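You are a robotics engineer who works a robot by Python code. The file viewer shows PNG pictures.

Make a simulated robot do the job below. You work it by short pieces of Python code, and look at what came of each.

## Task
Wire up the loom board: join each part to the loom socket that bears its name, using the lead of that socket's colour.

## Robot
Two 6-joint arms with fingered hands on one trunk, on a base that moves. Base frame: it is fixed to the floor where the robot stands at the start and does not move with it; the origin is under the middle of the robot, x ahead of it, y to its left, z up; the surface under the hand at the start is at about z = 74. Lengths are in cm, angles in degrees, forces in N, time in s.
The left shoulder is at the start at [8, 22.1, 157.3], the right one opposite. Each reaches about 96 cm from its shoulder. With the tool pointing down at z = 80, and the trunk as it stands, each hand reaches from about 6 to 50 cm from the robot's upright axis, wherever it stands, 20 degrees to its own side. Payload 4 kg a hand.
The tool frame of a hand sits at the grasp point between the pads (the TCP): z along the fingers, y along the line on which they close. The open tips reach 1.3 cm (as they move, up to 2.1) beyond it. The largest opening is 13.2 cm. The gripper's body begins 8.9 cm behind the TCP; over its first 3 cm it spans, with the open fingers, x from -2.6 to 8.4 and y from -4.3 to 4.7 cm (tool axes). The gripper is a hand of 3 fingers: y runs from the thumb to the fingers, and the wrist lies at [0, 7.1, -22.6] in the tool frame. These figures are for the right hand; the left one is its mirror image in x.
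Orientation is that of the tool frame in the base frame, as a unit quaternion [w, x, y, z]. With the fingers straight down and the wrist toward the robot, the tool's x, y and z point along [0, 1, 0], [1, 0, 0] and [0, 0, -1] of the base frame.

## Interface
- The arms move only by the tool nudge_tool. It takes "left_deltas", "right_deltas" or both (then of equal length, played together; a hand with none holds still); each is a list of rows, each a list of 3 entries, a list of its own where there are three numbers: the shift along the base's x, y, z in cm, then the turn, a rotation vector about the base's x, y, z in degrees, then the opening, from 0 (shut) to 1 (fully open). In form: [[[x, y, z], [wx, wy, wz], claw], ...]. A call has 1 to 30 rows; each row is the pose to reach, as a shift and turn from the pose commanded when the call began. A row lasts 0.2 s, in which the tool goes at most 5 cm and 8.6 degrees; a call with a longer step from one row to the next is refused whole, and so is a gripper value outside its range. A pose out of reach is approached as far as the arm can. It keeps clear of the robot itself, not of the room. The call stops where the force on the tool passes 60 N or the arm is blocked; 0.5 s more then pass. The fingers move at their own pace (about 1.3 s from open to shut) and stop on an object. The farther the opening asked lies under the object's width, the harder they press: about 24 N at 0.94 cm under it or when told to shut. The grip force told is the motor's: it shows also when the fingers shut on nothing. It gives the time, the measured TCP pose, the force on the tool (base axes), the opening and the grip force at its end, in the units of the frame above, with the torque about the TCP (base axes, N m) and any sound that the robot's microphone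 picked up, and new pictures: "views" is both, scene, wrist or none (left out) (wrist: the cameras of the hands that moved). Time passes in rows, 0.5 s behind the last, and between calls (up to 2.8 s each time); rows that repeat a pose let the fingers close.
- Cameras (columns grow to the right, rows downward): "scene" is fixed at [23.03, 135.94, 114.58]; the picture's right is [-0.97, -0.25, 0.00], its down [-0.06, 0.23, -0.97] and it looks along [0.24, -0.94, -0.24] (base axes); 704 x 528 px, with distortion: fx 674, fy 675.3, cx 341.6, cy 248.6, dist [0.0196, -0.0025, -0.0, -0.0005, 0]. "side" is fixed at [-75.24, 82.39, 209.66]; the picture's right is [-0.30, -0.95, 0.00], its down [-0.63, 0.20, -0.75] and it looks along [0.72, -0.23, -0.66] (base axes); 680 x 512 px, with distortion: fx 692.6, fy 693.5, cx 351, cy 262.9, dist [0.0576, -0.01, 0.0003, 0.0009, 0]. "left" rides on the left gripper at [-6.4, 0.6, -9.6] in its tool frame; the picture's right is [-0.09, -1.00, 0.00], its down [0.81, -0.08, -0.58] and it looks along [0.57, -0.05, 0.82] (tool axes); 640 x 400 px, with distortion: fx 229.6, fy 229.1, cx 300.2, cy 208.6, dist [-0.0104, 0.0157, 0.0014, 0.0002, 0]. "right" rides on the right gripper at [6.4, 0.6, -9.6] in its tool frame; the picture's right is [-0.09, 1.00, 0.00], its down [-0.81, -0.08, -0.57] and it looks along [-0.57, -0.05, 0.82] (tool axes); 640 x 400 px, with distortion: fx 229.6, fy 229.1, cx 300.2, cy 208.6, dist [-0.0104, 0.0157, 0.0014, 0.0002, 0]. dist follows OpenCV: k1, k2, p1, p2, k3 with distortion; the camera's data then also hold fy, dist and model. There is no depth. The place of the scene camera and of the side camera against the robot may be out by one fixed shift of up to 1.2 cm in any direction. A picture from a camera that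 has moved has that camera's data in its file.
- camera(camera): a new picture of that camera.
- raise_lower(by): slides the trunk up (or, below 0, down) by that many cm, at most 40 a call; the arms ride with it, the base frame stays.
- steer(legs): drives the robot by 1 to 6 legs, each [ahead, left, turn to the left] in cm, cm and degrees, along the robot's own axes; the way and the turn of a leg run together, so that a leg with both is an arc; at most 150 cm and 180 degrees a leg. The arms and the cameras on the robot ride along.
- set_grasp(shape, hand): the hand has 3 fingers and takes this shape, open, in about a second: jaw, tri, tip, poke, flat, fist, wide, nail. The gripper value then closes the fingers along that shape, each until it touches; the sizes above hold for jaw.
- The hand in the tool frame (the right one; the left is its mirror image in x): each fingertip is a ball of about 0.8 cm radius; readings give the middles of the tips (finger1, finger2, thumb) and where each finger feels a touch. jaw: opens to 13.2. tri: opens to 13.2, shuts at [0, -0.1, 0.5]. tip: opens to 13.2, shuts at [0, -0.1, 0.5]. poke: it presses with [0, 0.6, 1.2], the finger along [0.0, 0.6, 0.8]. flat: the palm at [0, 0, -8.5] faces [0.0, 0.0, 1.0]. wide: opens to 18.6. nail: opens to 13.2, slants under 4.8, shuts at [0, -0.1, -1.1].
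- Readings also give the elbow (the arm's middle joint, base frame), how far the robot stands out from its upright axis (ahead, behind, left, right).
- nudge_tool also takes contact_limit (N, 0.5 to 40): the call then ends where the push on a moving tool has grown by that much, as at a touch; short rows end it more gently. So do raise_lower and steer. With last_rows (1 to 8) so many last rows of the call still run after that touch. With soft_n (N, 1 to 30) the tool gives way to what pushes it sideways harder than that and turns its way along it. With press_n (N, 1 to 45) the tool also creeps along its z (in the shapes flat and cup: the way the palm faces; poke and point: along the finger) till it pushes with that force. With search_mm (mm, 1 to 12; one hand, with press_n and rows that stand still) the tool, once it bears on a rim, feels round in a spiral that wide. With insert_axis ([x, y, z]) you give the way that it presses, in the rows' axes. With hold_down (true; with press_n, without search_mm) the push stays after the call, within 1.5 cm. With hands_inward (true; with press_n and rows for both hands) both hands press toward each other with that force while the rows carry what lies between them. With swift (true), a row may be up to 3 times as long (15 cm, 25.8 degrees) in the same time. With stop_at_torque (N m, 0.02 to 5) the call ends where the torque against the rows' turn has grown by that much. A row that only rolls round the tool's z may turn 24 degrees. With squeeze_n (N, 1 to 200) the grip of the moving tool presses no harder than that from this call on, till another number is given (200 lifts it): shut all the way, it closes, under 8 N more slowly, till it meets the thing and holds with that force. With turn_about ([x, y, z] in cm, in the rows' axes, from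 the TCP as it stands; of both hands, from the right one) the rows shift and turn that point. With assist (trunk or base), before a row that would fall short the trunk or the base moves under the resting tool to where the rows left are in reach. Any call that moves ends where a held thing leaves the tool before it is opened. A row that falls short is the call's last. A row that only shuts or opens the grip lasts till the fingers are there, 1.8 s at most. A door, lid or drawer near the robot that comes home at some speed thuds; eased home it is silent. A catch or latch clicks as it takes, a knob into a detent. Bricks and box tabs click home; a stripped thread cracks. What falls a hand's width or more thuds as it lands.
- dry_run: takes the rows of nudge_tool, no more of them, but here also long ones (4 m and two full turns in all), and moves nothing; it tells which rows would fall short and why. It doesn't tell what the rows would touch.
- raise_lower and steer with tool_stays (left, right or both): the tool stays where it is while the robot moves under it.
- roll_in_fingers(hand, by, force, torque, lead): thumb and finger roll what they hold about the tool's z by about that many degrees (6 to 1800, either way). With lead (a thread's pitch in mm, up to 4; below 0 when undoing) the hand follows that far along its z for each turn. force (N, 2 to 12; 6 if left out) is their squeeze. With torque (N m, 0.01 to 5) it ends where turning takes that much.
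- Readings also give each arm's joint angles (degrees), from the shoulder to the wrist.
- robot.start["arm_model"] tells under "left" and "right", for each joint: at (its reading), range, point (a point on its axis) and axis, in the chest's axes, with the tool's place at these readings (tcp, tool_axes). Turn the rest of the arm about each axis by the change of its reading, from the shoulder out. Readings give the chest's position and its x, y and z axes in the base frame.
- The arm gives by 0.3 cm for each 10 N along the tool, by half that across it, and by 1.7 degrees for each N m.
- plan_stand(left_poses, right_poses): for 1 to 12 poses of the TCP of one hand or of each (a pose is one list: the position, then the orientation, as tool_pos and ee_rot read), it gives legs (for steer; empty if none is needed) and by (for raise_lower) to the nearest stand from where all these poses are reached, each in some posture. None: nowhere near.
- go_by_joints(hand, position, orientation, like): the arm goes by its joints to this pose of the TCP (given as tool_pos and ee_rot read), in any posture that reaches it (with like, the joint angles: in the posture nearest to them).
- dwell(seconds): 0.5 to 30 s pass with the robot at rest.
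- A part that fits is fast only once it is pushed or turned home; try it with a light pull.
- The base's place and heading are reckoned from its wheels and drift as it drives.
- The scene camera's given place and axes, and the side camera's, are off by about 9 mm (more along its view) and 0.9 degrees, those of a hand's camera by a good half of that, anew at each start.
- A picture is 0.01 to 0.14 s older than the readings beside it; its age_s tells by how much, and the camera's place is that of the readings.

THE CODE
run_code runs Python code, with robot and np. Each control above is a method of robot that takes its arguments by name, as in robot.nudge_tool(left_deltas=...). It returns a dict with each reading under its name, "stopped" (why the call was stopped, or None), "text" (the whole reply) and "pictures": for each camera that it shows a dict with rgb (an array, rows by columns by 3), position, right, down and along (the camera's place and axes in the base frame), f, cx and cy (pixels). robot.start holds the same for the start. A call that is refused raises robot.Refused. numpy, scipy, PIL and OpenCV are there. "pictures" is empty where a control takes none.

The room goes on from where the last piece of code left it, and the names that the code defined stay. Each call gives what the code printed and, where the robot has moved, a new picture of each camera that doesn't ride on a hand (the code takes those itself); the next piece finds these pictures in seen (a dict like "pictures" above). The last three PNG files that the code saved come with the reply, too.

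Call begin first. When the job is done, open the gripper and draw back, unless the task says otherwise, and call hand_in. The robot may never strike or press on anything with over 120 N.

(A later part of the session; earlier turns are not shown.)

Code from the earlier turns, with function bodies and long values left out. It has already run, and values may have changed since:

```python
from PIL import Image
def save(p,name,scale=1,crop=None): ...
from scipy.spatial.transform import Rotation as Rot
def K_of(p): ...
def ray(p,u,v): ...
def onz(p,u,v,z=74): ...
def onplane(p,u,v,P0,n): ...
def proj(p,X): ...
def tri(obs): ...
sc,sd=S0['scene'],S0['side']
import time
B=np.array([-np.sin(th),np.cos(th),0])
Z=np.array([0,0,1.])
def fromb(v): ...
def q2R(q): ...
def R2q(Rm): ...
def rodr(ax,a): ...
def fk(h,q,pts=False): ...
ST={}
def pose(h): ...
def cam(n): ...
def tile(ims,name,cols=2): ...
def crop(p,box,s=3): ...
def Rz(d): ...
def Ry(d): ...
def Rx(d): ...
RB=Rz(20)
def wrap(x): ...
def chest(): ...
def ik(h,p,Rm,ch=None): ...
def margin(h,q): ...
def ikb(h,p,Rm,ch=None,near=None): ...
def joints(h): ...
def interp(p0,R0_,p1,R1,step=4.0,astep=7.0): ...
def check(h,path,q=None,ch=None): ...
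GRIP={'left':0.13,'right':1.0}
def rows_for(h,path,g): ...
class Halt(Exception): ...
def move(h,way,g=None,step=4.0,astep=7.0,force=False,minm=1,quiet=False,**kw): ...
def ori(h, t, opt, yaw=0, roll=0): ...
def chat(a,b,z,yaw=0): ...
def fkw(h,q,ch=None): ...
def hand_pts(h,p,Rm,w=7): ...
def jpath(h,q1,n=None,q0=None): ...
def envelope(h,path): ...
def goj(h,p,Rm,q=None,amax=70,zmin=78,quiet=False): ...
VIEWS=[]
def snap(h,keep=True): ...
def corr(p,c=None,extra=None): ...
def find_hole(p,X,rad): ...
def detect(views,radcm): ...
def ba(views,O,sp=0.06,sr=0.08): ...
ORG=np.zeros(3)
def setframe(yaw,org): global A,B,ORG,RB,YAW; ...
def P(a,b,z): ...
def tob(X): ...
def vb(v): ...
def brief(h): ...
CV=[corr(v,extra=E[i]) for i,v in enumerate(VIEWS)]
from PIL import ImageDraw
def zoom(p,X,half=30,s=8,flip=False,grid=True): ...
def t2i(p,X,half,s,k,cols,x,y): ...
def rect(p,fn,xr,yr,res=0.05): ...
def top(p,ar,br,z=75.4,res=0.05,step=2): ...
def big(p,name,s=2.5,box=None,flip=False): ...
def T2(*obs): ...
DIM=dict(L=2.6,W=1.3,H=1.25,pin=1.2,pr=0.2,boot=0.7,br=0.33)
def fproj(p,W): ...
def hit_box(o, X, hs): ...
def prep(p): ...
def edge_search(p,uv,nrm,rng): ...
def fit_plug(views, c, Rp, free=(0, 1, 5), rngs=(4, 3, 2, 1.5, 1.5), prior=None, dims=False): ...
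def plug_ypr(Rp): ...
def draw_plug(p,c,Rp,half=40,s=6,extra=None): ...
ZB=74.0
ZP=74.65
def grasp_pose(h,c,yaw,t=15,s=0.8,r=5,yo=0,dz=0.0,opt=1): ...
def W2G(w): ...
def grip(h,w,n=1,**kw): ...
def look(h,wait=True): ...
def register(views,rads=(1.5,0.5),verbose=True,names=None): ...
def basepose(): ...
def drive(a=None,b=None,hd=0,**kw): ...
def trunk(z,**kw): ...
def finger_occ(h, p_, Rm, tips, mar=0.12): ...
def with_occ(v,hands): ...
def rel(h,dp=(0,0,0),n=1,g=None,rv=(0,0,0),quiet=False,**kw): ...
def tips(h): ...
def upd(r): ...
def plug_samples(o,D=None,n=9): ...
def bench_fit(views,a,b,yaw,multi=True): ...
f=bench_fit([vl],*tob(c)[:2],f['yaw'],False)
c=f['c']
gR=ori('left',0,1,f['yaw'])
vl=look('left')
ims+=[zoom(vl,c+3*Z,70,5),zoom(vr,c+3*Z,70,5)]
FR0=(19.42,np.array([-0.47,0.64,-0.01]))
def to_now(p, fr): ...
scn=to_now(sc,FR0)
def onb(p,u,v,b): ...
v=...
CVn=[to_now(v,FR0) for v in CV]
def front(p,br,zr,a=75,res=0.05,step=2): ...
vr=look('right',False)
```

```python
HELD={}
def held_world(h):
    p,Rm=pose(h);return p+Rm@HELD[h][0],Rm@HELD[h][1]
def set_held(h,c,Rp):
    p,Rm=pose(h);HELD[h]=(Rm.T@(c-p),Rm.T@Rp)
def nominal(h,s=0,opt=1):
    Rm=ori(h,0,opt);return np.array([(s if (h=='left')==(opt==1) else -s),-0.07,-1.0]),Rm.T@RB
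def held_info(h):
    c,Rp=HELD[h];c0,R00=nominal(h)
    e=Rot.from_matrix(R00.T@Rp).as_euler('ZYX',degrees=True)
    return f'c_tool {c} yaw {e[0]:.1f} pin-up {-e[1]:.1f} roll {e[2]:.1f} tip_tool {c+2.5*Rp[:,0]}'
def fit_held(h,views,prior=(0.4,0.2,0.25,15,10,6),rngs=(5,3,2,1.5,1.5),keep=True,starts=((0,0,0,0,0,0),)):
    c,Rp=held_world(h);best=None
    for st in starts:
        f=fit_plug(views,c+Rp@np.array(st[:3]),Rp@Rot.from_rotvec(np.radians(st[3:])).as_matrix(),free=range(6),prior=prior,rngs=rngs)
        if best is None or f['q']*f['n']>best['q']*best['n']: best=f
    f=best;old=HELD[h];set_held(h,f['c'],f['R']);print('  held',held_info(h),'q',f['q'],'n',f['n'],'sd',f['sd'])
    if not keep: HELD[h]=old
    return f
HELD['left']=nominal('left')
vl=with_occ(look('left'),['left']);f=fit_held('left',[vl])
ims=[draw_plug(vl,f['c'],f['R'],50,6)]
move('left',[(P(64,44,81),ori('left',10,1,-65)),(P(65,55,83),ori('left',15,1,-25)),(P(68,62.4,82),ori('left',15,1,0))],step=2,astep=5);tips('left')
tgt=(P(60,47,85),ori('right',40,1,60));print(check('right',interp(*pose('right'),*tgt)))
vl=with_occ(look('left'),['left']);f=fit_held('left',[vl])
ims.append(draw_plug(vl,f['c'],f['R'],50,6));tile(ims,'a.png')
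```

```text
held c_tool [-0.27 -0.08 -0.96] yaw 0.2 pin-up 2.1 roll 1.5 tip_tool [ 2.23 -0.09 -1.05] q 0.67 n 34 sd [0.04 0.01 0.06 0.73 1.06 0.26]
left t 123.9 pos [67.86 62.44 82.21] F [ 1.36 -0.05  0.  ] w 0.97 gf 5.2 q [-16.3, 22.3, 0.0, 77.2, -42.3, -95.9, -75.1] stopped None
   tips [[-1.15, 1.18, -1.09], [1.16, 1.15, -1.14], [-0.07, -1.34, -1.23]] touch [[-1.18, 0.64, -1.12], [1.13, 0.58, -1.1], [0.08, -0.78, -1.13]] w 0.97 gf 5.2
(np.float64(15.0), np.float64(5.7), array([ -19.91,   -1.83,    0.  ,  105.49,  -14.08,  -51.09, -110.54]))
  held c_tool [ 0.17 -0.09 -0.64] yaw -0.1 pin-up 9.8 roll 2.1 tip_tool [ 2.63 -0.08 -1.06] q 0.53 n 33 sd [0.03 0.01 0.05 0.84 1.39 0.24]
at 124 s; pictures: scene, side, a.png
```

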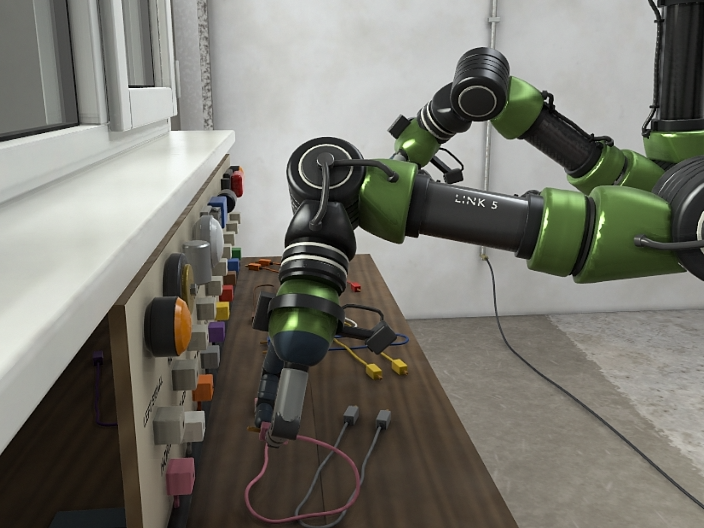

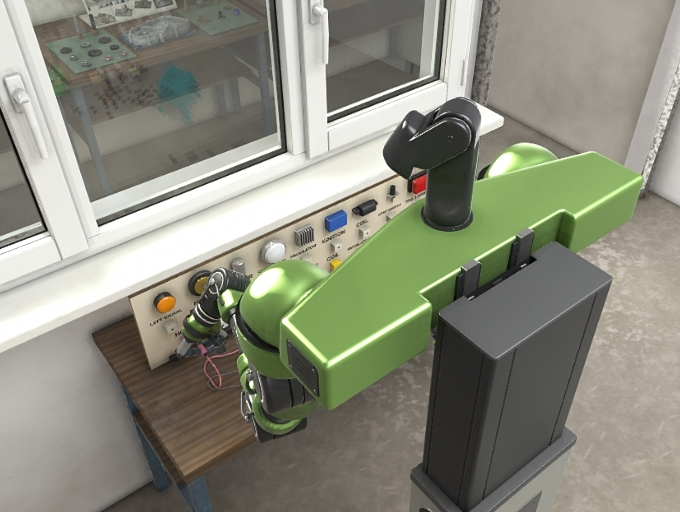

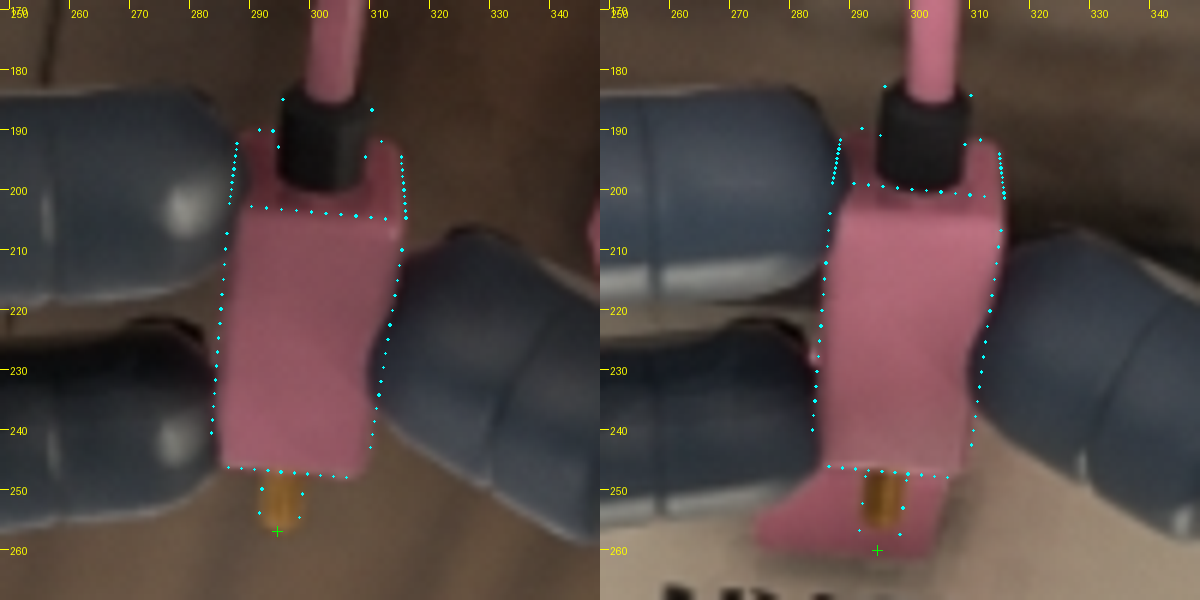

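```python
for i in range(3):
    upd(robot.dwell(seconds=0.5));p_=snap('left',False)
    print(ST['left_tool_pos'],ST['left_ee_rot'],p_['position'],p_['tR'].T@(p_['position']-p_['tp']))
for i in range(3):
    r=rel('left',(0,0,0.3*(-1)**i),quiet=True,views='wrist');p_=r['pictures']['left'];tp,tR=pose('left')
    print(ST['left_tool_pos'],ST['left_ee_rot'],p_['position'],tR.T@(p_['position']-tp),np.degrees(Rot.from_matrix(tR.T@np.stack([p_['right'],p_['down'],p_['along']],1)).as_rotvec()))
CT={}
for h in('left','right'):
    vv=[v for v in VIEWS if v['hand']==h]
    t_=np.array([v['tR'].T@(v['position']-v['tp']) for v in vv]);R_=Rot.from_matrix([v['tR'].T@np.stack([v['right'],v['down'],v['along']],1) for v in vv])
    print(h,t_.mean(0),t_.std(0),np.degrees(R_.mean().as_rotvec()),np.degrees(R_.as_rotvec()).std(0));CT[h]=(t_.mean(0),R_.mean().as_matrix())
```

```text
[42.81, 81.19, 82.24] [-0.022, 0.977, 0.168, 0.127] [35.11 77.87 89.88] [-6.13  0.55 -9.53]
[42.81, 81.19, 82.23] [-0.022, 0.977, 0.168, 0.127] [35.11 77.87 89.88] [-6.13  0.55 -9.54]
[42.81, 81.19, 82.23] [-0.022, 0.977, 0.168, 0.127] [35.11 77.87 89.88] [-6.13  0.55 -9.54]
[42.8, 81.17, 82.57] [-0.022, 0.977, 0.168, 0.127] [35.   77.88 90.22] [-6.21  0.49 -9.56] [-26.64  28.88 -91.99]
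[42.67, 81.19, 82.19] [-0.022, 0.977, 0.168, 0.127] [34.86 77.88 89.88] [-6.22  0.51 -9.6 ] [-26.63  28.88 -92.01]
[42.7, 81.07, 82.36] [-0.022, 0.977, 0.168, 0.127] [34.92 77.87 90.19] [-6.12  0.41 -9.72] [-26.63  28.93 -92.03]
left [-6.3   0.53 -9.61] [0.11 0.09 0.11] [-26.48  29.11 -92.03] [0.08 0.05 0.09]
right [ 6.46  0.56 -9.71] [0.06 0.07 0.07] [-26.46 -29.13  92.03] [0.05 0.13 0.1 ]
at 128 s; pictures: scene, side
```

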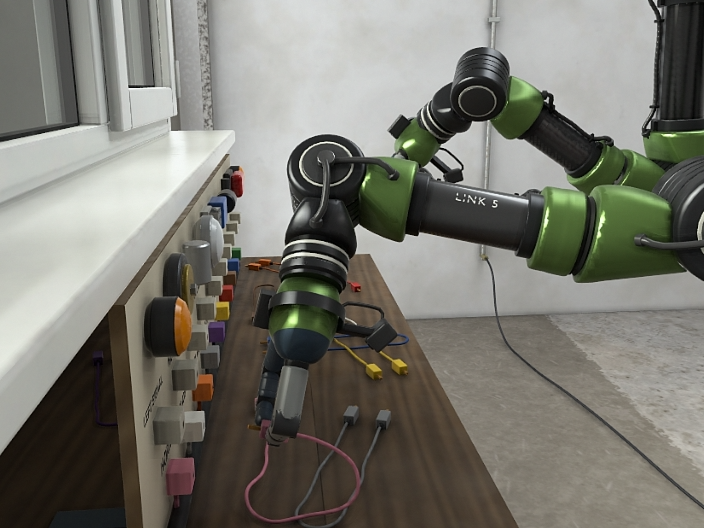

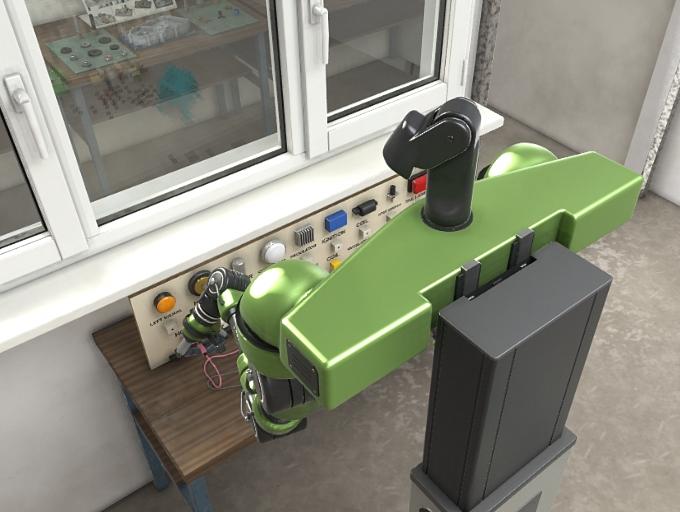

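```python
CTN={'left':np.array([-6.38,0.55,-9.66]),'right':np.array([6.38,0.55,-9.66])}
def look(h,wait=True):
    if wait: upd(robot.dwell(seconds=0.5))
    p=snap(h,False);Rc=np.stack([p['right'],p['down'],p['along']],1);u,_,vt=np.linalg.svd(Rc)
    p['tR']=u@vt@CT[h][1].T;p['tp']=np.array(p['position'])-p['tR']@CTN[h];p['tips']=ST[h+'_fingertips']
    return corr(p)
def with_occ(v,others=()):
    PR=[finger_occ(v['hand'],v['tp'],v['tR'],v['tips'],0.05)]+[finger_occ(o['hand'],o['tp'],o['tR'],o['tips'],0.1) for o in others]
    pts=np.vstack([a for a,b in PR]);rad=np.concatenate([b for a,b in PR]);o=v['position']
    def occ(W):
        d=W-o;Ld=np.linalg.norm(d,axis=1);d=d/Ld[:,None];tt=np.minimum((pts-o)@d.T,Ld[None])
        dist=np.linalg.norm((pts-o)[:,None]-tt[...,None]*d[None],axis=2);return (dist<rad[:,None]).any(0)
    v=dict(v);v['occ']=occ;return v
_ps=plug_samples
def plug_samples(o,D=None,n=9):
    D=D or DIM;Pn,Tn,Wn=_ps(o,D,n);hs=np.array([D['L'],D['W'],D['H']])/2
    tc=np.array([hs[0]+D['pin']-D['pr'],0,0]);v=(o-tc)/np.linalg.norm(o-tc);side=np.cross([1,0,0],v);side/=np.linalg.norm(side);fw=np.cross(v,side)
    if fw[0]<0: fw=-fw
    E_=np.array([tc+D['pr']*(np.cos(a)*fw+np.sin(a)*side) for a in(-.5,0,.5)]);T_=np.array([-np.sin(a)*fw+np.cos(a)*side for a in(-.5,0,.5)])
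    ok=~hit_box(o,E_,hs+0.03)
    return np.vstack([Pn,E_[ok]]),np.vstack([Tn,T_[ok]]),np.concatenate([Wn,np.full(ok.sum(),1.2)])
def held_world(h,v=None):
    p,Rm=(v['tp'],v['tR']) if v else pose(h);return p+Rm@HELD[h][0],Rm@HELD[h][1]
def fit_held(h,views,prior=(0.4,0.2,0.15,15,6,6),rngs=(4,3,2,1.5,1.5),keep=True,starts=((0,0,0,0,0,0),)):
    v=views[0];c,Rp=held_world(h,v);best=None
    for st in starts:
        f=fit_plug(views,c+Rp@np.array(st[:3]),Rp@Rot.from_rotvec(np.radians(st[3:])).as_matrix(),free=range(6),prior=prior,rngs=rngs)
        if best is None or f['q']*f['n']>best['q']*best['n']: best=f
    f=best;old=HELD[h];HELD[h]=(v['tR'].T@(f['c']-v['tp']),v['tR'].T@f['R']);print('  held',held_info(h),'q',f['q'],'n',f['n'])
    if not keep: HELD[h]=old
    return f
HELD['left']=nominal('left')
vl=with_occ(look('left'));f=fit_held('left',[vl])
move('right',(P(62,45,84),ori('right',30,1,65)),g=1)
vr=with_occ(look('right'),[vl])
f2=fit_held('left',[vl,vr],keep=False)
tile([draw_plug(vl,f['c'],f['R'],50,6),draw_plug(vr,f['c'],f['R'],30,10),draw_plug(vl,f2['c'],f2['R'],50,6),draw_plug(vr,f2['c'],f2['R'],30,10)],'a.png');big(vr,'b.png',2)
```

```text
held c_tool [-0.18 -0.14 -0.94] yaw 1.1 pin-up -0.3 roll 0.1 tip_tool [ 2.32 -0.19 -0.93] q 0.68 n 42
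right t 131.5 pos [61.85 44.91 83.86] F [-0.41  0.35  0.2 ] w 13.17 gf 0.0 q [-17.5, 3.6, 0.0, 101.7, -11.4, -58.2, -123.4] stopped None
  held c_tool [-0.23 -0.14 -1.  ] yaw 1.3 pin-up -0.5 roll 0.0 tip_tool [ 2.27 -0.19 -0.98] q 0.53 n 51
at 132 s; pictures: scene, side, a.png, b.png
```

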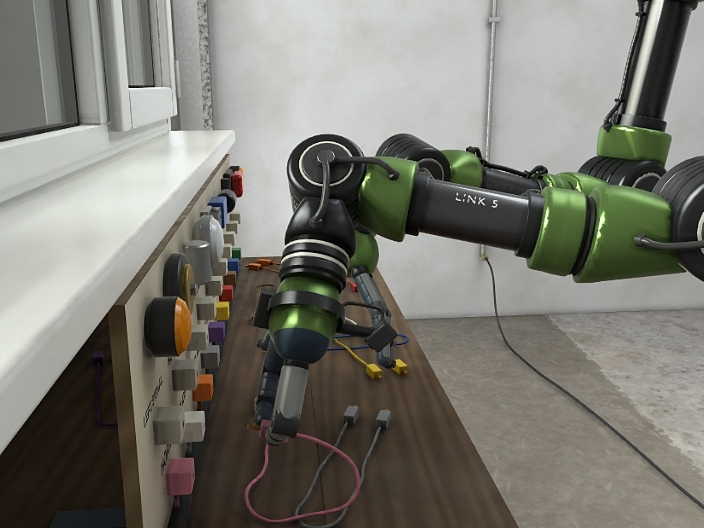

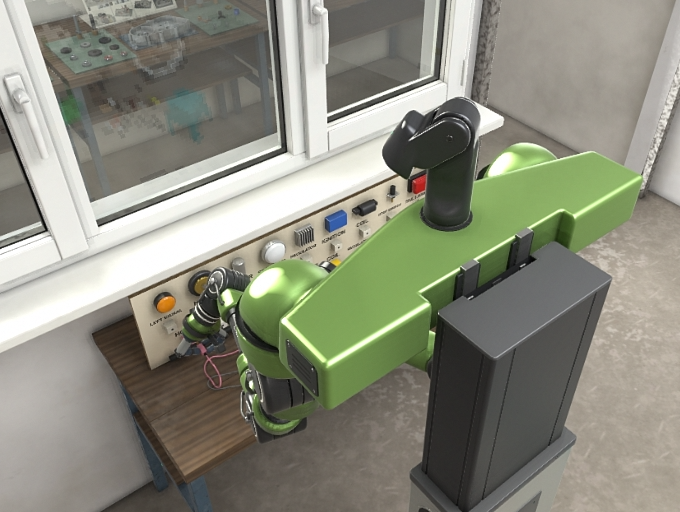

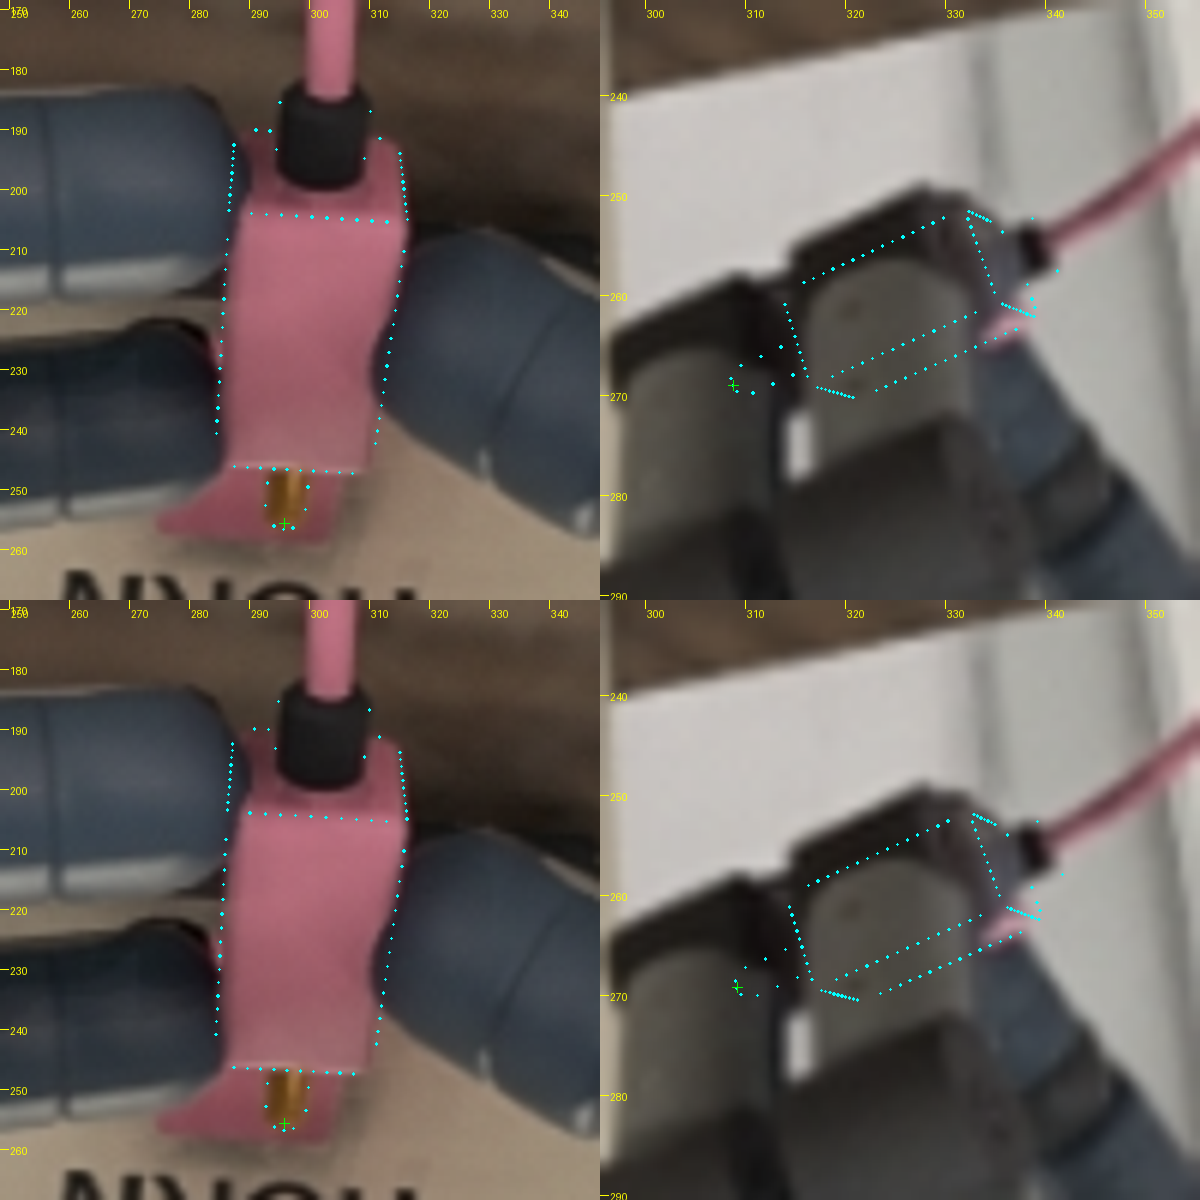

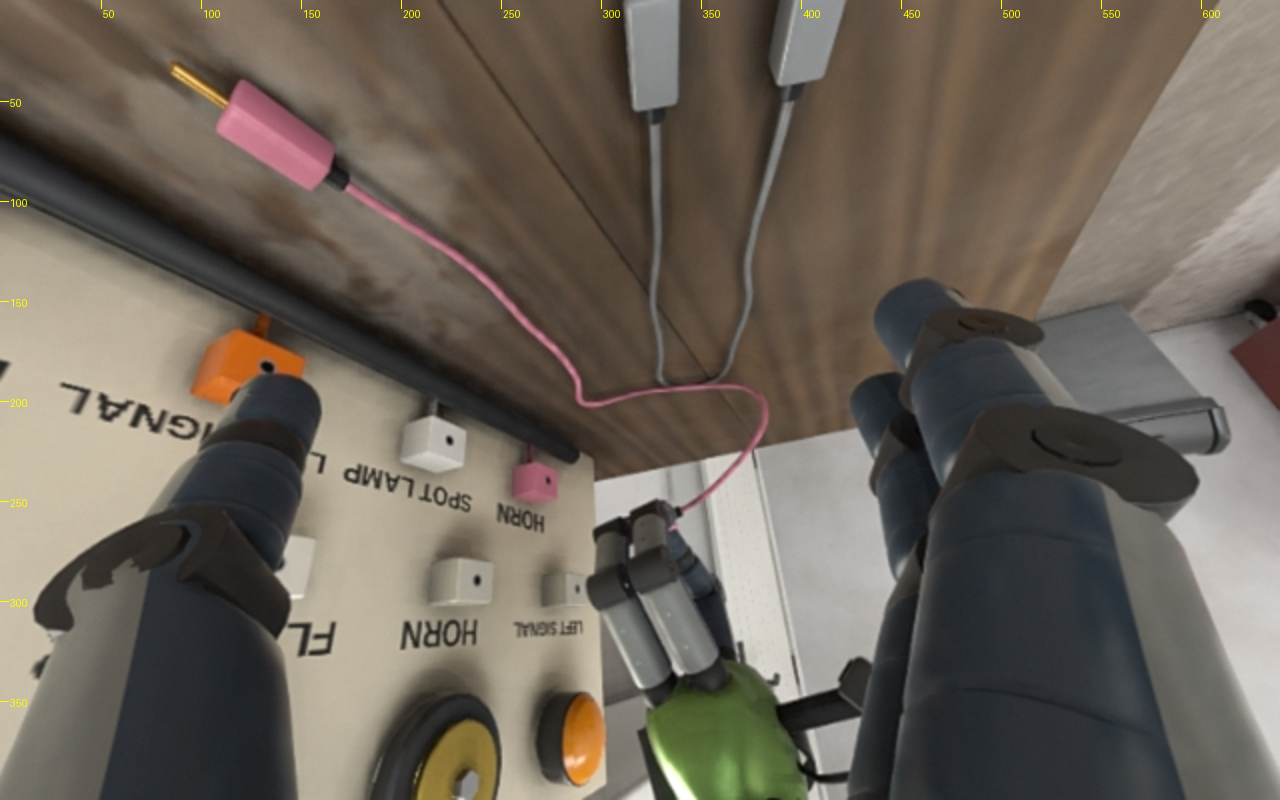

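```python
move('right',(P(54,18,94),ori('right',40,1,10)),quiet=True)
NT=np.array([[1.17,1.8,-1.1],[-1.17,1.8,-1.1],[0,-1.95,-1.25]])
def nail_pose(h,c,yaw,t=0,s=0,r=0,yo=0,opt=1):
    sg=(-1 if h=='left' else 1)*(1 if opt==1 else -1)
    Rm=ori(h,t,opt,yaw+sg*yo,sg*r);u=RB@Rz(yaw)[:,0]
    M=np.array(c,float)-s*u;p=M-Rm@np.array([0,-0.07,-1.15])
    tz=(NT@Rm.T)[:,2]-np.array([0.85,0.85,1.1])
    p[2]=ORG[2]+ZB+0.03-tz.min()      # first touch of a nail
    return p,Rm
def place(h,a,b,yaw,up=4):
    # lay the held plug level on the bench
    c_,R_=HELD[h];Rm=RB@Rz(yaw)@R_.T;p=P(a,b,ZP)-Rm@c_
    move(h,[(p+3*Z,Rm),(p+0.8*Z,Rm)],step=2,astep=5,quiet=True)
    move(h,(p-0.4*Z,Rm),step=0.15,contact_limit=2,quiet=True)
    grip(h,2.3);rel(h,(0,0,up),2,quiet=True);HELD.pop(h,None)
def pick(h,a,b,yaw,t=0,s=0,r=0,yo=0,opt=1,press=3,sq=5,w=2.2,lift=3,via=(),ims=None,refit=True):
    c=P(a,b,ZP);gp,gR=nail_pose(h,c,yaw,t,s,r,yo,opt)
    if abs(GRIP[h]-W2G(w))>0.005: grip(h,w)
    move(h,list(via)+[(gp+3*Z,gR)],quiet=True)
    if refit:
        v=with_occ(look(h));f=bench_fit([v],a,b,yaw);print('  bench fit',tob(f['c']),round(f['yaw'],1),'q',f['q'],f['n'])
        if ims is not None: ims.append(draw_plug(v,f['c'],f['R'],50,5))
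        if f['q']<0.35: raise Halt('poor fit')
        c=f['c'];yaw=f['yaw'];gp,gR=nail_pose(h,c,yaw,t,s,r,yo,opt)
        d=gp-v['tp'];p0=pose(h)[0];gp=p0+np.array([d[0],d[1],0])+Z*(gp[2]-p0[2])
    move(h,[(gp+0.9*Z,gR),(gp+0.6*Z,gR),(gp+0.45*Z,gR),(gp+0.3*Z,gR),(gp+0.15*Z,gR),(gp+0.0*Z,gR)],step=1,quiet=True,contact_limit=4)
    z0=tob(pose(h)[0])[2]
    r_=upd(robot.nudge_tool(**{h+'_deltas':[[[0,0,0],[0,0,0],GRIP[h]]]*4},press_n=press,insert_axis=[0,0,-1]) ) if False else grip(h,w,4,press_n=press)
    z1=tob(pose(h)[0])[2]
    grip(h,0,3,squeeze_n=sq,press_n=press);print('  z plan %.2f'%tob(gp)[2],z0.round(2),z1.round(2),tob(pose(h)[0])[2].round(2),'F',vb(ST[h+'_force']));tips(h)
    v=look(h,False);HELD[h]=(v['tR'].T@(c-v['tp']),v['tR'].T@RB@Rz(yaw));print('  expect',held_info(h))
    if lift:
        rel(h,(0,0,lift),int(np.ceil(lift/0.8)),quiet=True);tips(h)
        v=with_occ(look(h));f=fit_held(h,[v],starts=((0,0,0,0,0,0),(0,0,0,0,0,6),(0,0,0,0,0,-6),(0,0,0,0,-6,0)))
        if ims is not None: ims.append(draw_plug(v,f['c'],f['R'],50,5))
        return f
place('left',66,66,0)
ims=[]
f=pick('left',66,66,0,t=12,s=0.45,r=3,ims=ims)
grip('left',0,3,squeeze_n=15);tips('left')
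v=with_occ(look('left'));f=fit_held('left',[v]);ims.append(draw_plug(v,f['c'],f['R'],50,5))
tile(ims,'a.png',3)
```

```text
STOPPED stopped in row 7 (left hand): the force on the tool changed by as much as was asked; the commanded pose now lies on the row's line, as far along as the tool got
  bench fit [65.79 65.9  74.65] -3.8 q 0.17 55
Traceback (most recent call last):
  File "code33", line 40, in <module>
    f=pick('left',66,66,0,t=12,s=0.45,r=3,ims=ims)
  File "code33", line 24, in pick
    if f['q']<0.35: raise Halt('poor fit')
                    ^^^^^^^^^^^^^^^^^^^^^^
Halt: poor fit
at 142 s; pictures: scene, side
```

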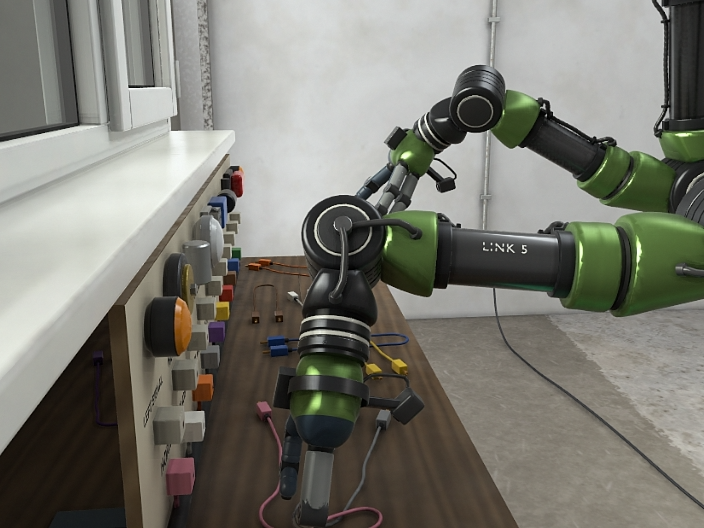

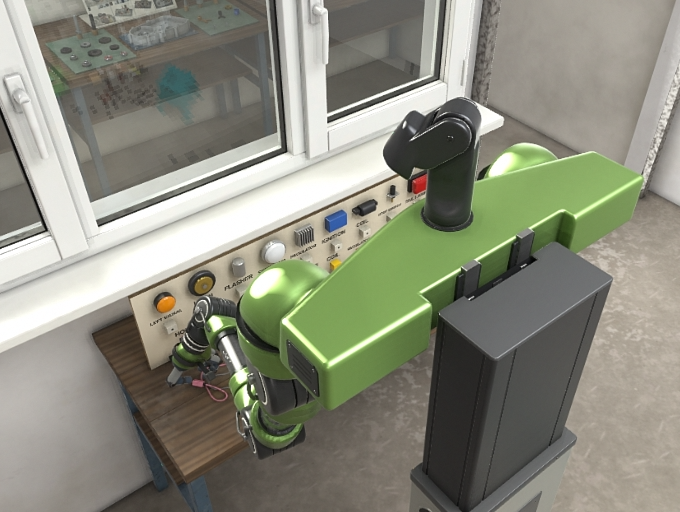

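```python
v=look('left');tile([zoom(v,P(66,66,ZP),90,4),top(v,(58,74),(56,76),75.25,0.03)],'a.png')
```

```text
at 142 s; pictures: scene, side, a.png
```

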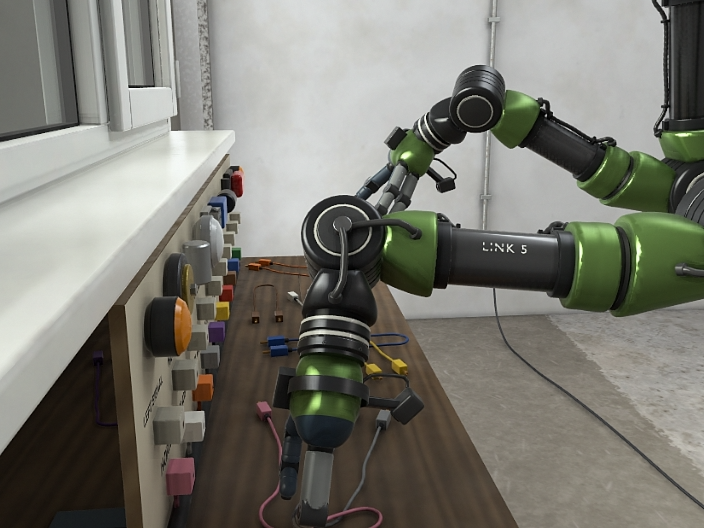

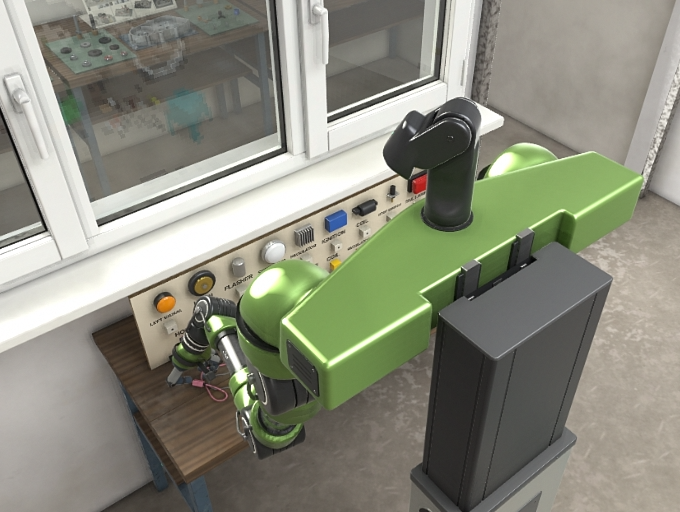

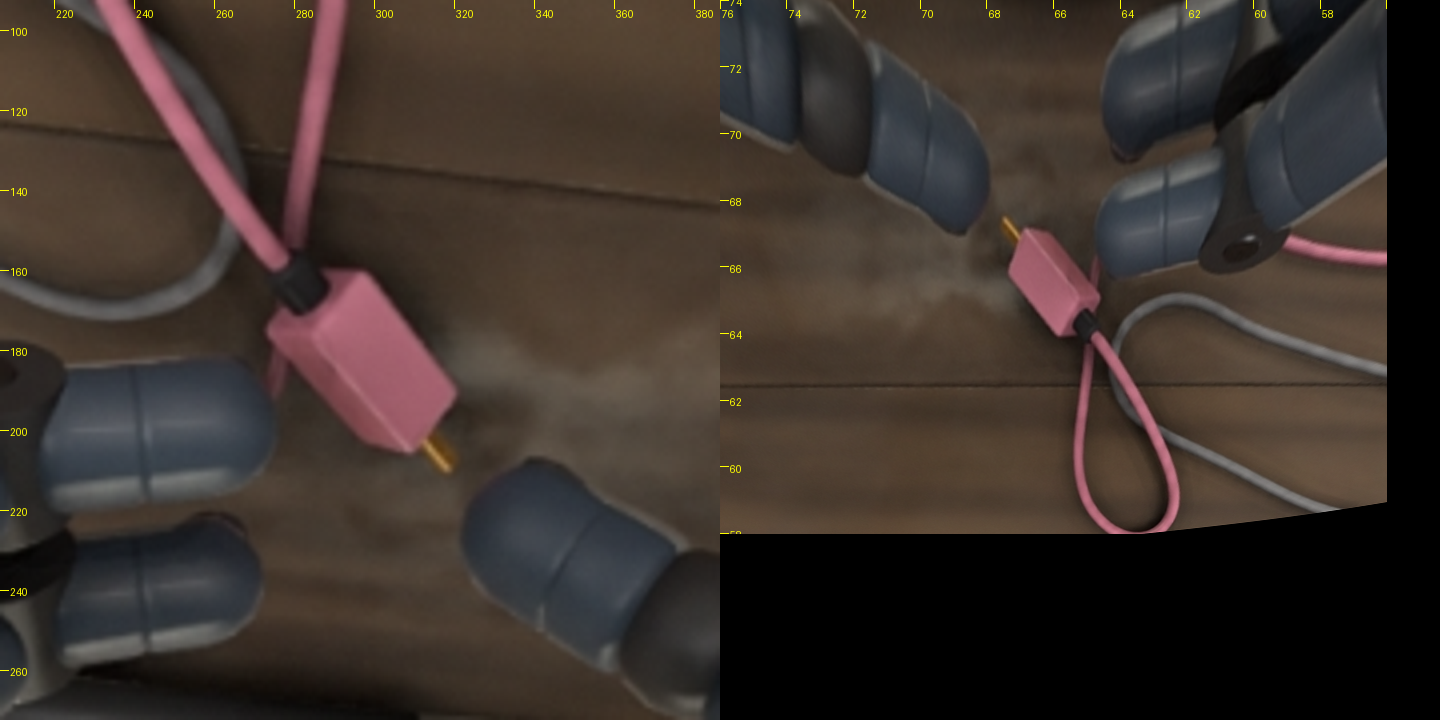

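```python
def free_fit(views,a,b,yaw,z=ZP,rolls=(0,),pitches=(0,-8)):
    best=None
    for rl in rolls:
      for pt in pitches:
        for da,db,dy in [(0,0,0),(.3,0,0),(-.3,0,0),(0,.3,0),(0,-.3,0),(0,0,10),(0,0,-10)]:
            try: f=fit_plug(views,P(a+da,b+db,z+abs(pt)*0.02+abs(rl)*0.008),RB@Rz(yaw+dy)@Ry(-pt)@Rx(rl),free=range(6),prior=(1,1,0.12,20,8,30),rngs=(5,3,2,1.5))
            except Exception: continue
            if best is None or f['q']*f['n']>best['q']*best['n']: best=f
    best['yaw']=plug_ypr(best['R'])[0];print('  free fit',tob(best['c']),plug_ypr(best['R']),best['q'],best['n']);return best
v=with_occ(v);f=free_fit([v],65.4,66.1,36,rolls=(0,15,-15))
tile([draw_plug(v,f['c'],f['R'],50,6)],'a.png',1)
gp,gR=nail_pose('left',f['c'],f['yaw'],12,0.45,3);print(check('left',interp(*pose('left'),gp,gR)),envelope('left',[(gp,gR)]))
```

```text
free fit [65.72 66.   74.94] [ 39.05   0.65 -49.35] 0.58 69
(np.float64(10.6), np.float64(6.8), array([ -12.23,   29.77,    0.  ,   52.25,  -31.63, -104.37,  -36.9 ])) {'hand_amax': np.float64(71.2), 'hand_zmin': np.float64(72.5), 'b': (np.float64(58.2), np.float64(71.2)), 'wr_amax': np.float64(65.7), 'wr_zmin': np.float64(96.4)}
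at 142 s; pictures: a.png
```

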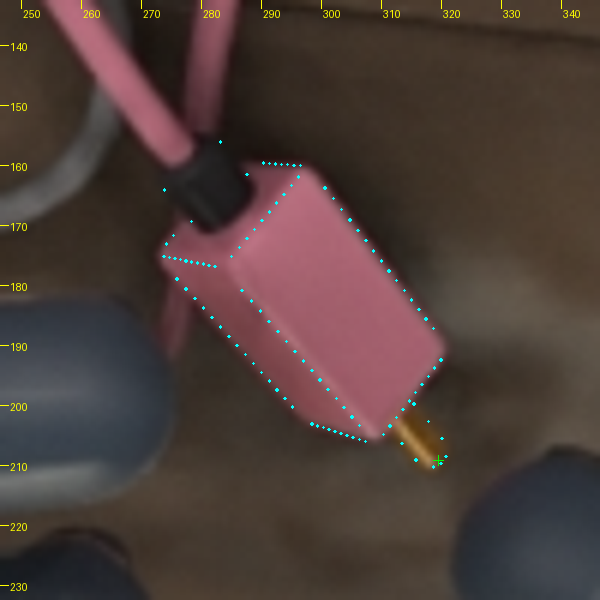

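```python
ims=[]
f=pick('left',65.72,66.0,39,t=12,s=0.45,r=3,ims=ims,refit=False,w=2.5)
grip('left',0,3,squeeze_n=15);tips('left')
v=with_occ(look('left'));f=fit_held('left',[v]);ims.append(draw_plug(v,f['c'],f['R'],50,5))
tile(ims,'a.png',3)
```

```text
z plan 74.01 74.04 74.08 74.06 F [ 0.06 -0.44  2.7 ]
   tips [[-1.16, 1.4, -1.12], [1.14, 1.36, -1.06], [0.04, -1.36, -1.17]] touch [[-0.82, 0.94, -1.26], [1.1, 0.72, -0.83], [-0.14, -0.77, -0.82]] w 1.14 gf 5.1
  expect c_tool [ 0.25 -0.04 -0.63] yaw -0.2 pin-up -11.9 roll 3.1 tip_tool [ 2.69 -0.03 -0.11]
   tips [[-1.16, 1.4, -1.12], [1.23, 1.29, -1.16], [-0.07, -1.31, -1.24]] touch [[-0.81, 0.79, -1.16], [1.05, 0.77, -0.65], [-0.08, -0.59, -1.0]] w 1.06 gf 3.2
  held c_tool [-0.14 -0.03 -0.94] yaw -5.0 pin-up -16.5 roll 1.9 tip_tool [ 2.25  0.18 -0.22] q 0.31 n 52
   tips [[-1.21, 1.31, -1.06], [1.1, 1.2, -1.09], [0.0, -1.16, -1.3]] touch [[-0.77, 0.94, -1.15], [1.11, 0.76, -0.49], [-0.02, -0.62, -0.98]] w 0.92 gf 9.9
  held c_tool [-0.34 -0.04 -1.17] yaw -3.2 pin-up -17.1 roll 1.6 tip_tool [ 2.05  0.1  -0.43] q 0.22 n 47
at 152 s; pictures: scene, side, a.png
```

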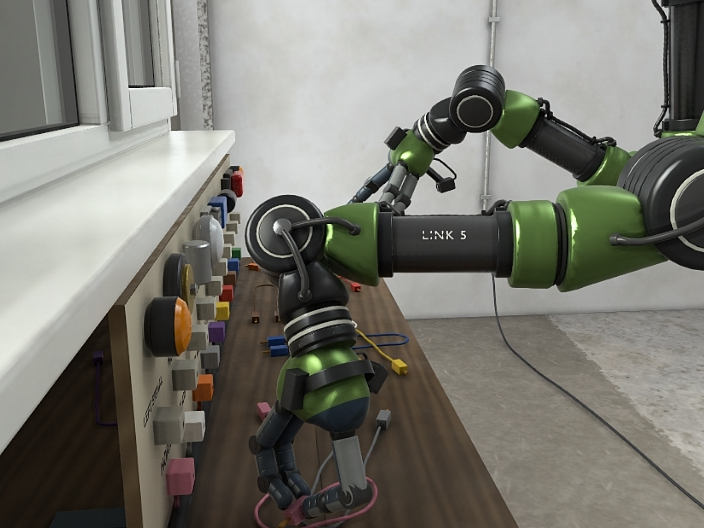

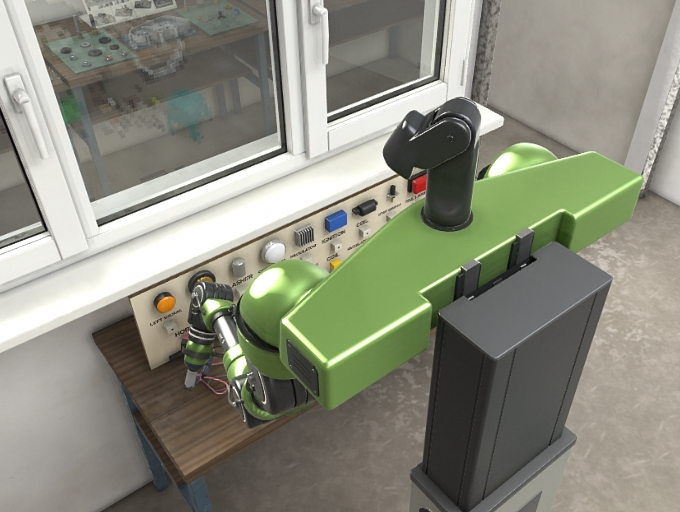

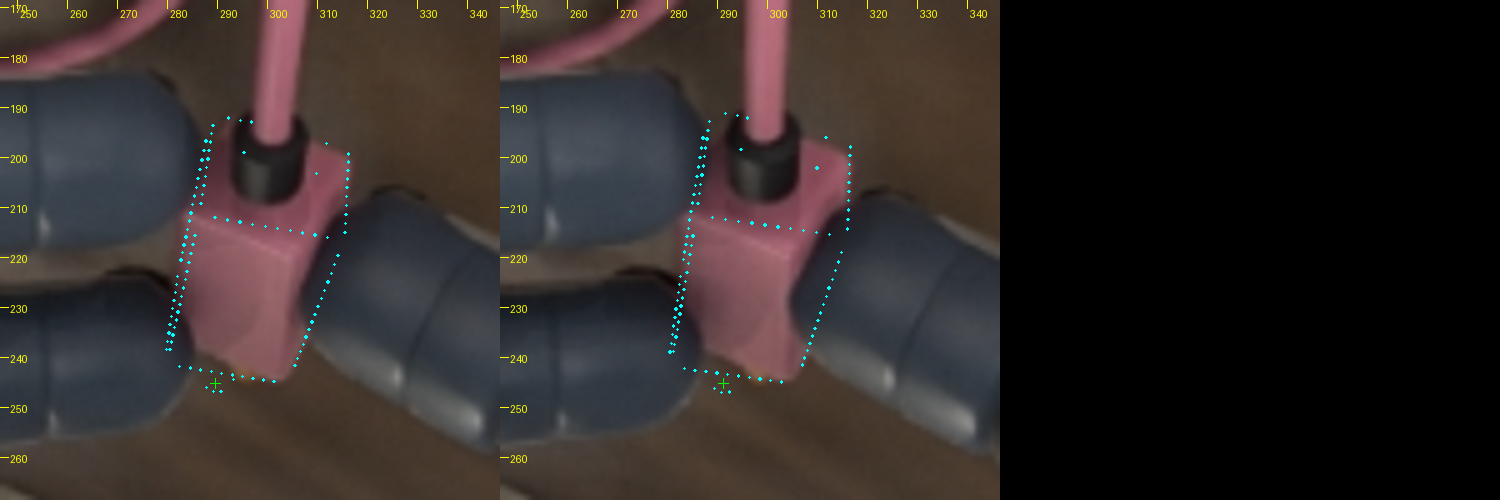

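```python
DIM.update(boot=0.6,br=0.32)
def plug_samples(o,D=None,n=9):
    D=D or DIM;hs=np.array([D['L'],D['W'],D['H']])/2;Pn=[];Tn=[];Wn=[];rho=D.get('rho',0.1);I=np.eye(3)
    for ax in range(3):
        j,k=[i for i in range(3) if i!=ax]
        for sj in(-1,1):
            for sk in(-1,1):
                e=np.zeros(3);e[j]=sj*(hs[j]-rho);e[k]=sk*(hs[k]-rho)
                v=o-e;vj=sj*v[j]>rho+0.3;vk=sk*v[k]>rho+0.3
                if not(vj or vk): continue
                nn=np.zeros(3)
                if vj and vk: nn[j]=sj*.707;nn[k]=sk*.707
                else:
                    nn[j],nn[k]=-v[k],v[j];nn/=np.linalg.norm(nn)
                    if nn[j]*sj+nn[k]*sk<0: nn=-nn
                m=n if ax==0 else max(4,n*2//3)
                for s in np.linspace(-0.75,0.75,m):
                    x=e+rho*nn;x[ax]=s*hs[ax];Pn.append(x);Tn.append(I[ax]);Wn.append(0.5 if (vj and vk) else 1.0)
    nb=len(Pn)
    up=np.array([0,o[1],o[2]]);up/=np.linalg.norm(up);side=np.cross([1,0,0],up)
    for x0,x1,r,m,w in((hs[0]+0.15,hs[0]+D['pin']-0.2,D['pr'],4,0.7),(-hs[0]-0.12,-hs[0]-D['boot']+0.12,D['br'],2,0.8)):
        for x in np.linspace(x0,x1,m):
            for sg in(-1,1): Pn.append(np.array([x,0,0])+sg*r*side);Tn.append(I[0]);Wn.append(w)
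    if o[0]<-hs[0]-1:
        for a in(-1.1,-.55,0,.55,1.1):
            Pn.append(np.array([-hs[0],0,0])+D['br']*(np.cos(a)*up+np.sin(a)*side));Tn.append(-np.sin(a)*up+np.cos(a)*side);Wn.append(0.9)
    tc=np.array([hs[0]+D['pin']-D['pr'],0,0]);v=(o-tc)/np.linalg.norm(o-tc);sd_=np.cross([1,0,0],v);sd_/=np.linalg.norm(sd_);fw=np.cross(v,sd_)
    if fw[0]<0: fw=-fw
    for a in(-.5,0,.5): Pn.append(tc+D['pr']*(np.cos(a)*fw+np.sin(a)*sd_));Tn.append(-np.sin(a)*fw+np.cos(a)*sd_);Wn.append(1.2)
    Pn,Tn,Wn=np.array(Pn),np.array(Tn),np.array(Wn)
    ok=np.ones(len(Pn),bool);ok[nb:]=~hit_box(o,Pn[nb:],hs+np.array([-0.01,0.01,0.01]))
    bc=np.array([-hs[0]-D['boot']/2,0,0]);ok[:nb]=~hit_box(o-bc,Pn[:nb]-bc,np.array([D['boot']/2+.03,0.36,0.36]))
    return Pn[ok],Tn[ok],Wn[ok]
def edge_score(views,c,Rp):
    tot=0;wt=0
    for p in views:
        Pn,Tn,Wn=plug_samples(Rp.T@(p['position']-c));Wd=c+Pn@Rp.T;uv=fproj(p,Wd);tg=fproj(p,c+(Pn+0.01*Tn)@Rp.T)-uv;tg/=np.linalg.norm(tg,axis=1)[:,None]+1e-12
        nr=np.stack([-tg[:,1],tg[:,0]],1);ok=~p['occ'](Wd) if p.get('occ') else np.ones(len(Wd),bool)
        d,g=edge_search(p,uv,nr,1.5);s=np.clip(g/7,0,1)*np.exp(-0.5*(d/0.6)**2)
        tot+=(np.where(ok,s,0.45)*np.maximum(Wn,0.8)).sum();wt+=np.maximum(Wn,0.8).sum()
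    return tot/wt
def multi_fit(views,c,Rp,starts,free=range(6),prior=None,keepn=3):
    out=[]
    for st in starts:
        try: f=fit_plug(views,c+Rp@np.array(st[:3],float),Rp@Rot.from_euler('ZYX',[st[5],st[4],st[3]],degrees=True).as_matrix(),free=free,prior=prior,rngs=(4,2.5,1.5))
        except Exception as ex: continue
        out.append((edge_score(views,f['c'],f['R']),f))
    out.sort(key=lambda x:-x[0]);res=[]
    for s,f in out[:keepn]:
        f=fit_plug(views,f['c'],f['R'],free=free,prior=prior,rngs=(2,1.5));f['s']=round(edge_score(views,f['c'],f['R']),3);res.append(f)
    res.sort(key=lambda f:-f['s']);return res
def fit_held(h,views,wide=False,prior=(0.4,0.2,0.15,15,8,6),keep=True):
    v=views[0];c,Rp=held_world(h,v)
    starts=[(0,0,0,0,0,0),(0,0,0,0,5,0),(0,0,0,0,-5,0),(0,0,0,0,0,5),(0,0,0,0,0,-5),(0,0,0,8,0,0),(0,0,0,-8,0,0)]
    if wide: starts+=[(dx,0,0,r,p_,y) for r in(-30,-15,0,15,30) for p_ in(-8,4) for y in(-6,0,6) for dx in(-.15,.15)]
    res=multi_fit(views,c,Rp,starts,prior=prior);old=HELD[h]
    for f in res[:2][::-1]:
        HELD[h]=(v['tR'].T@(f['c']-v['tp']),v['tR'].T@f['R']);print('  held' if f is res[0] else '  (2nd',held_info(h),'s',f['s'])
    if not keep: HELD[h]=old
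    return f
t0=time.time();HELD['left']=(np.array([0.1,-0.04,-0.75]),nominal('left')[1]@Ry(14))
f=fit_held('left',[v],wide=True);print(time.time()-t0)
tile([draw_plug(v,f['c'],f['R'],50,8)],'a.png',1)
```

```text
(2nd c_tool [ 0.07 -0.14 -0.62] yaw 4.6 pin-up -18.6 roll 24.4 tip_tool [ 2.43 -0.34  0.18] s 0.553
  held c_tool [ 0.03 -0.14 -0.67] yaw 4.8 pin-up -19.0 roll 23.8 tip_tool [ 2.38 -0.34  0.14] s 0.558
20.02589988708496
at 152 s; pictures: a.png
```

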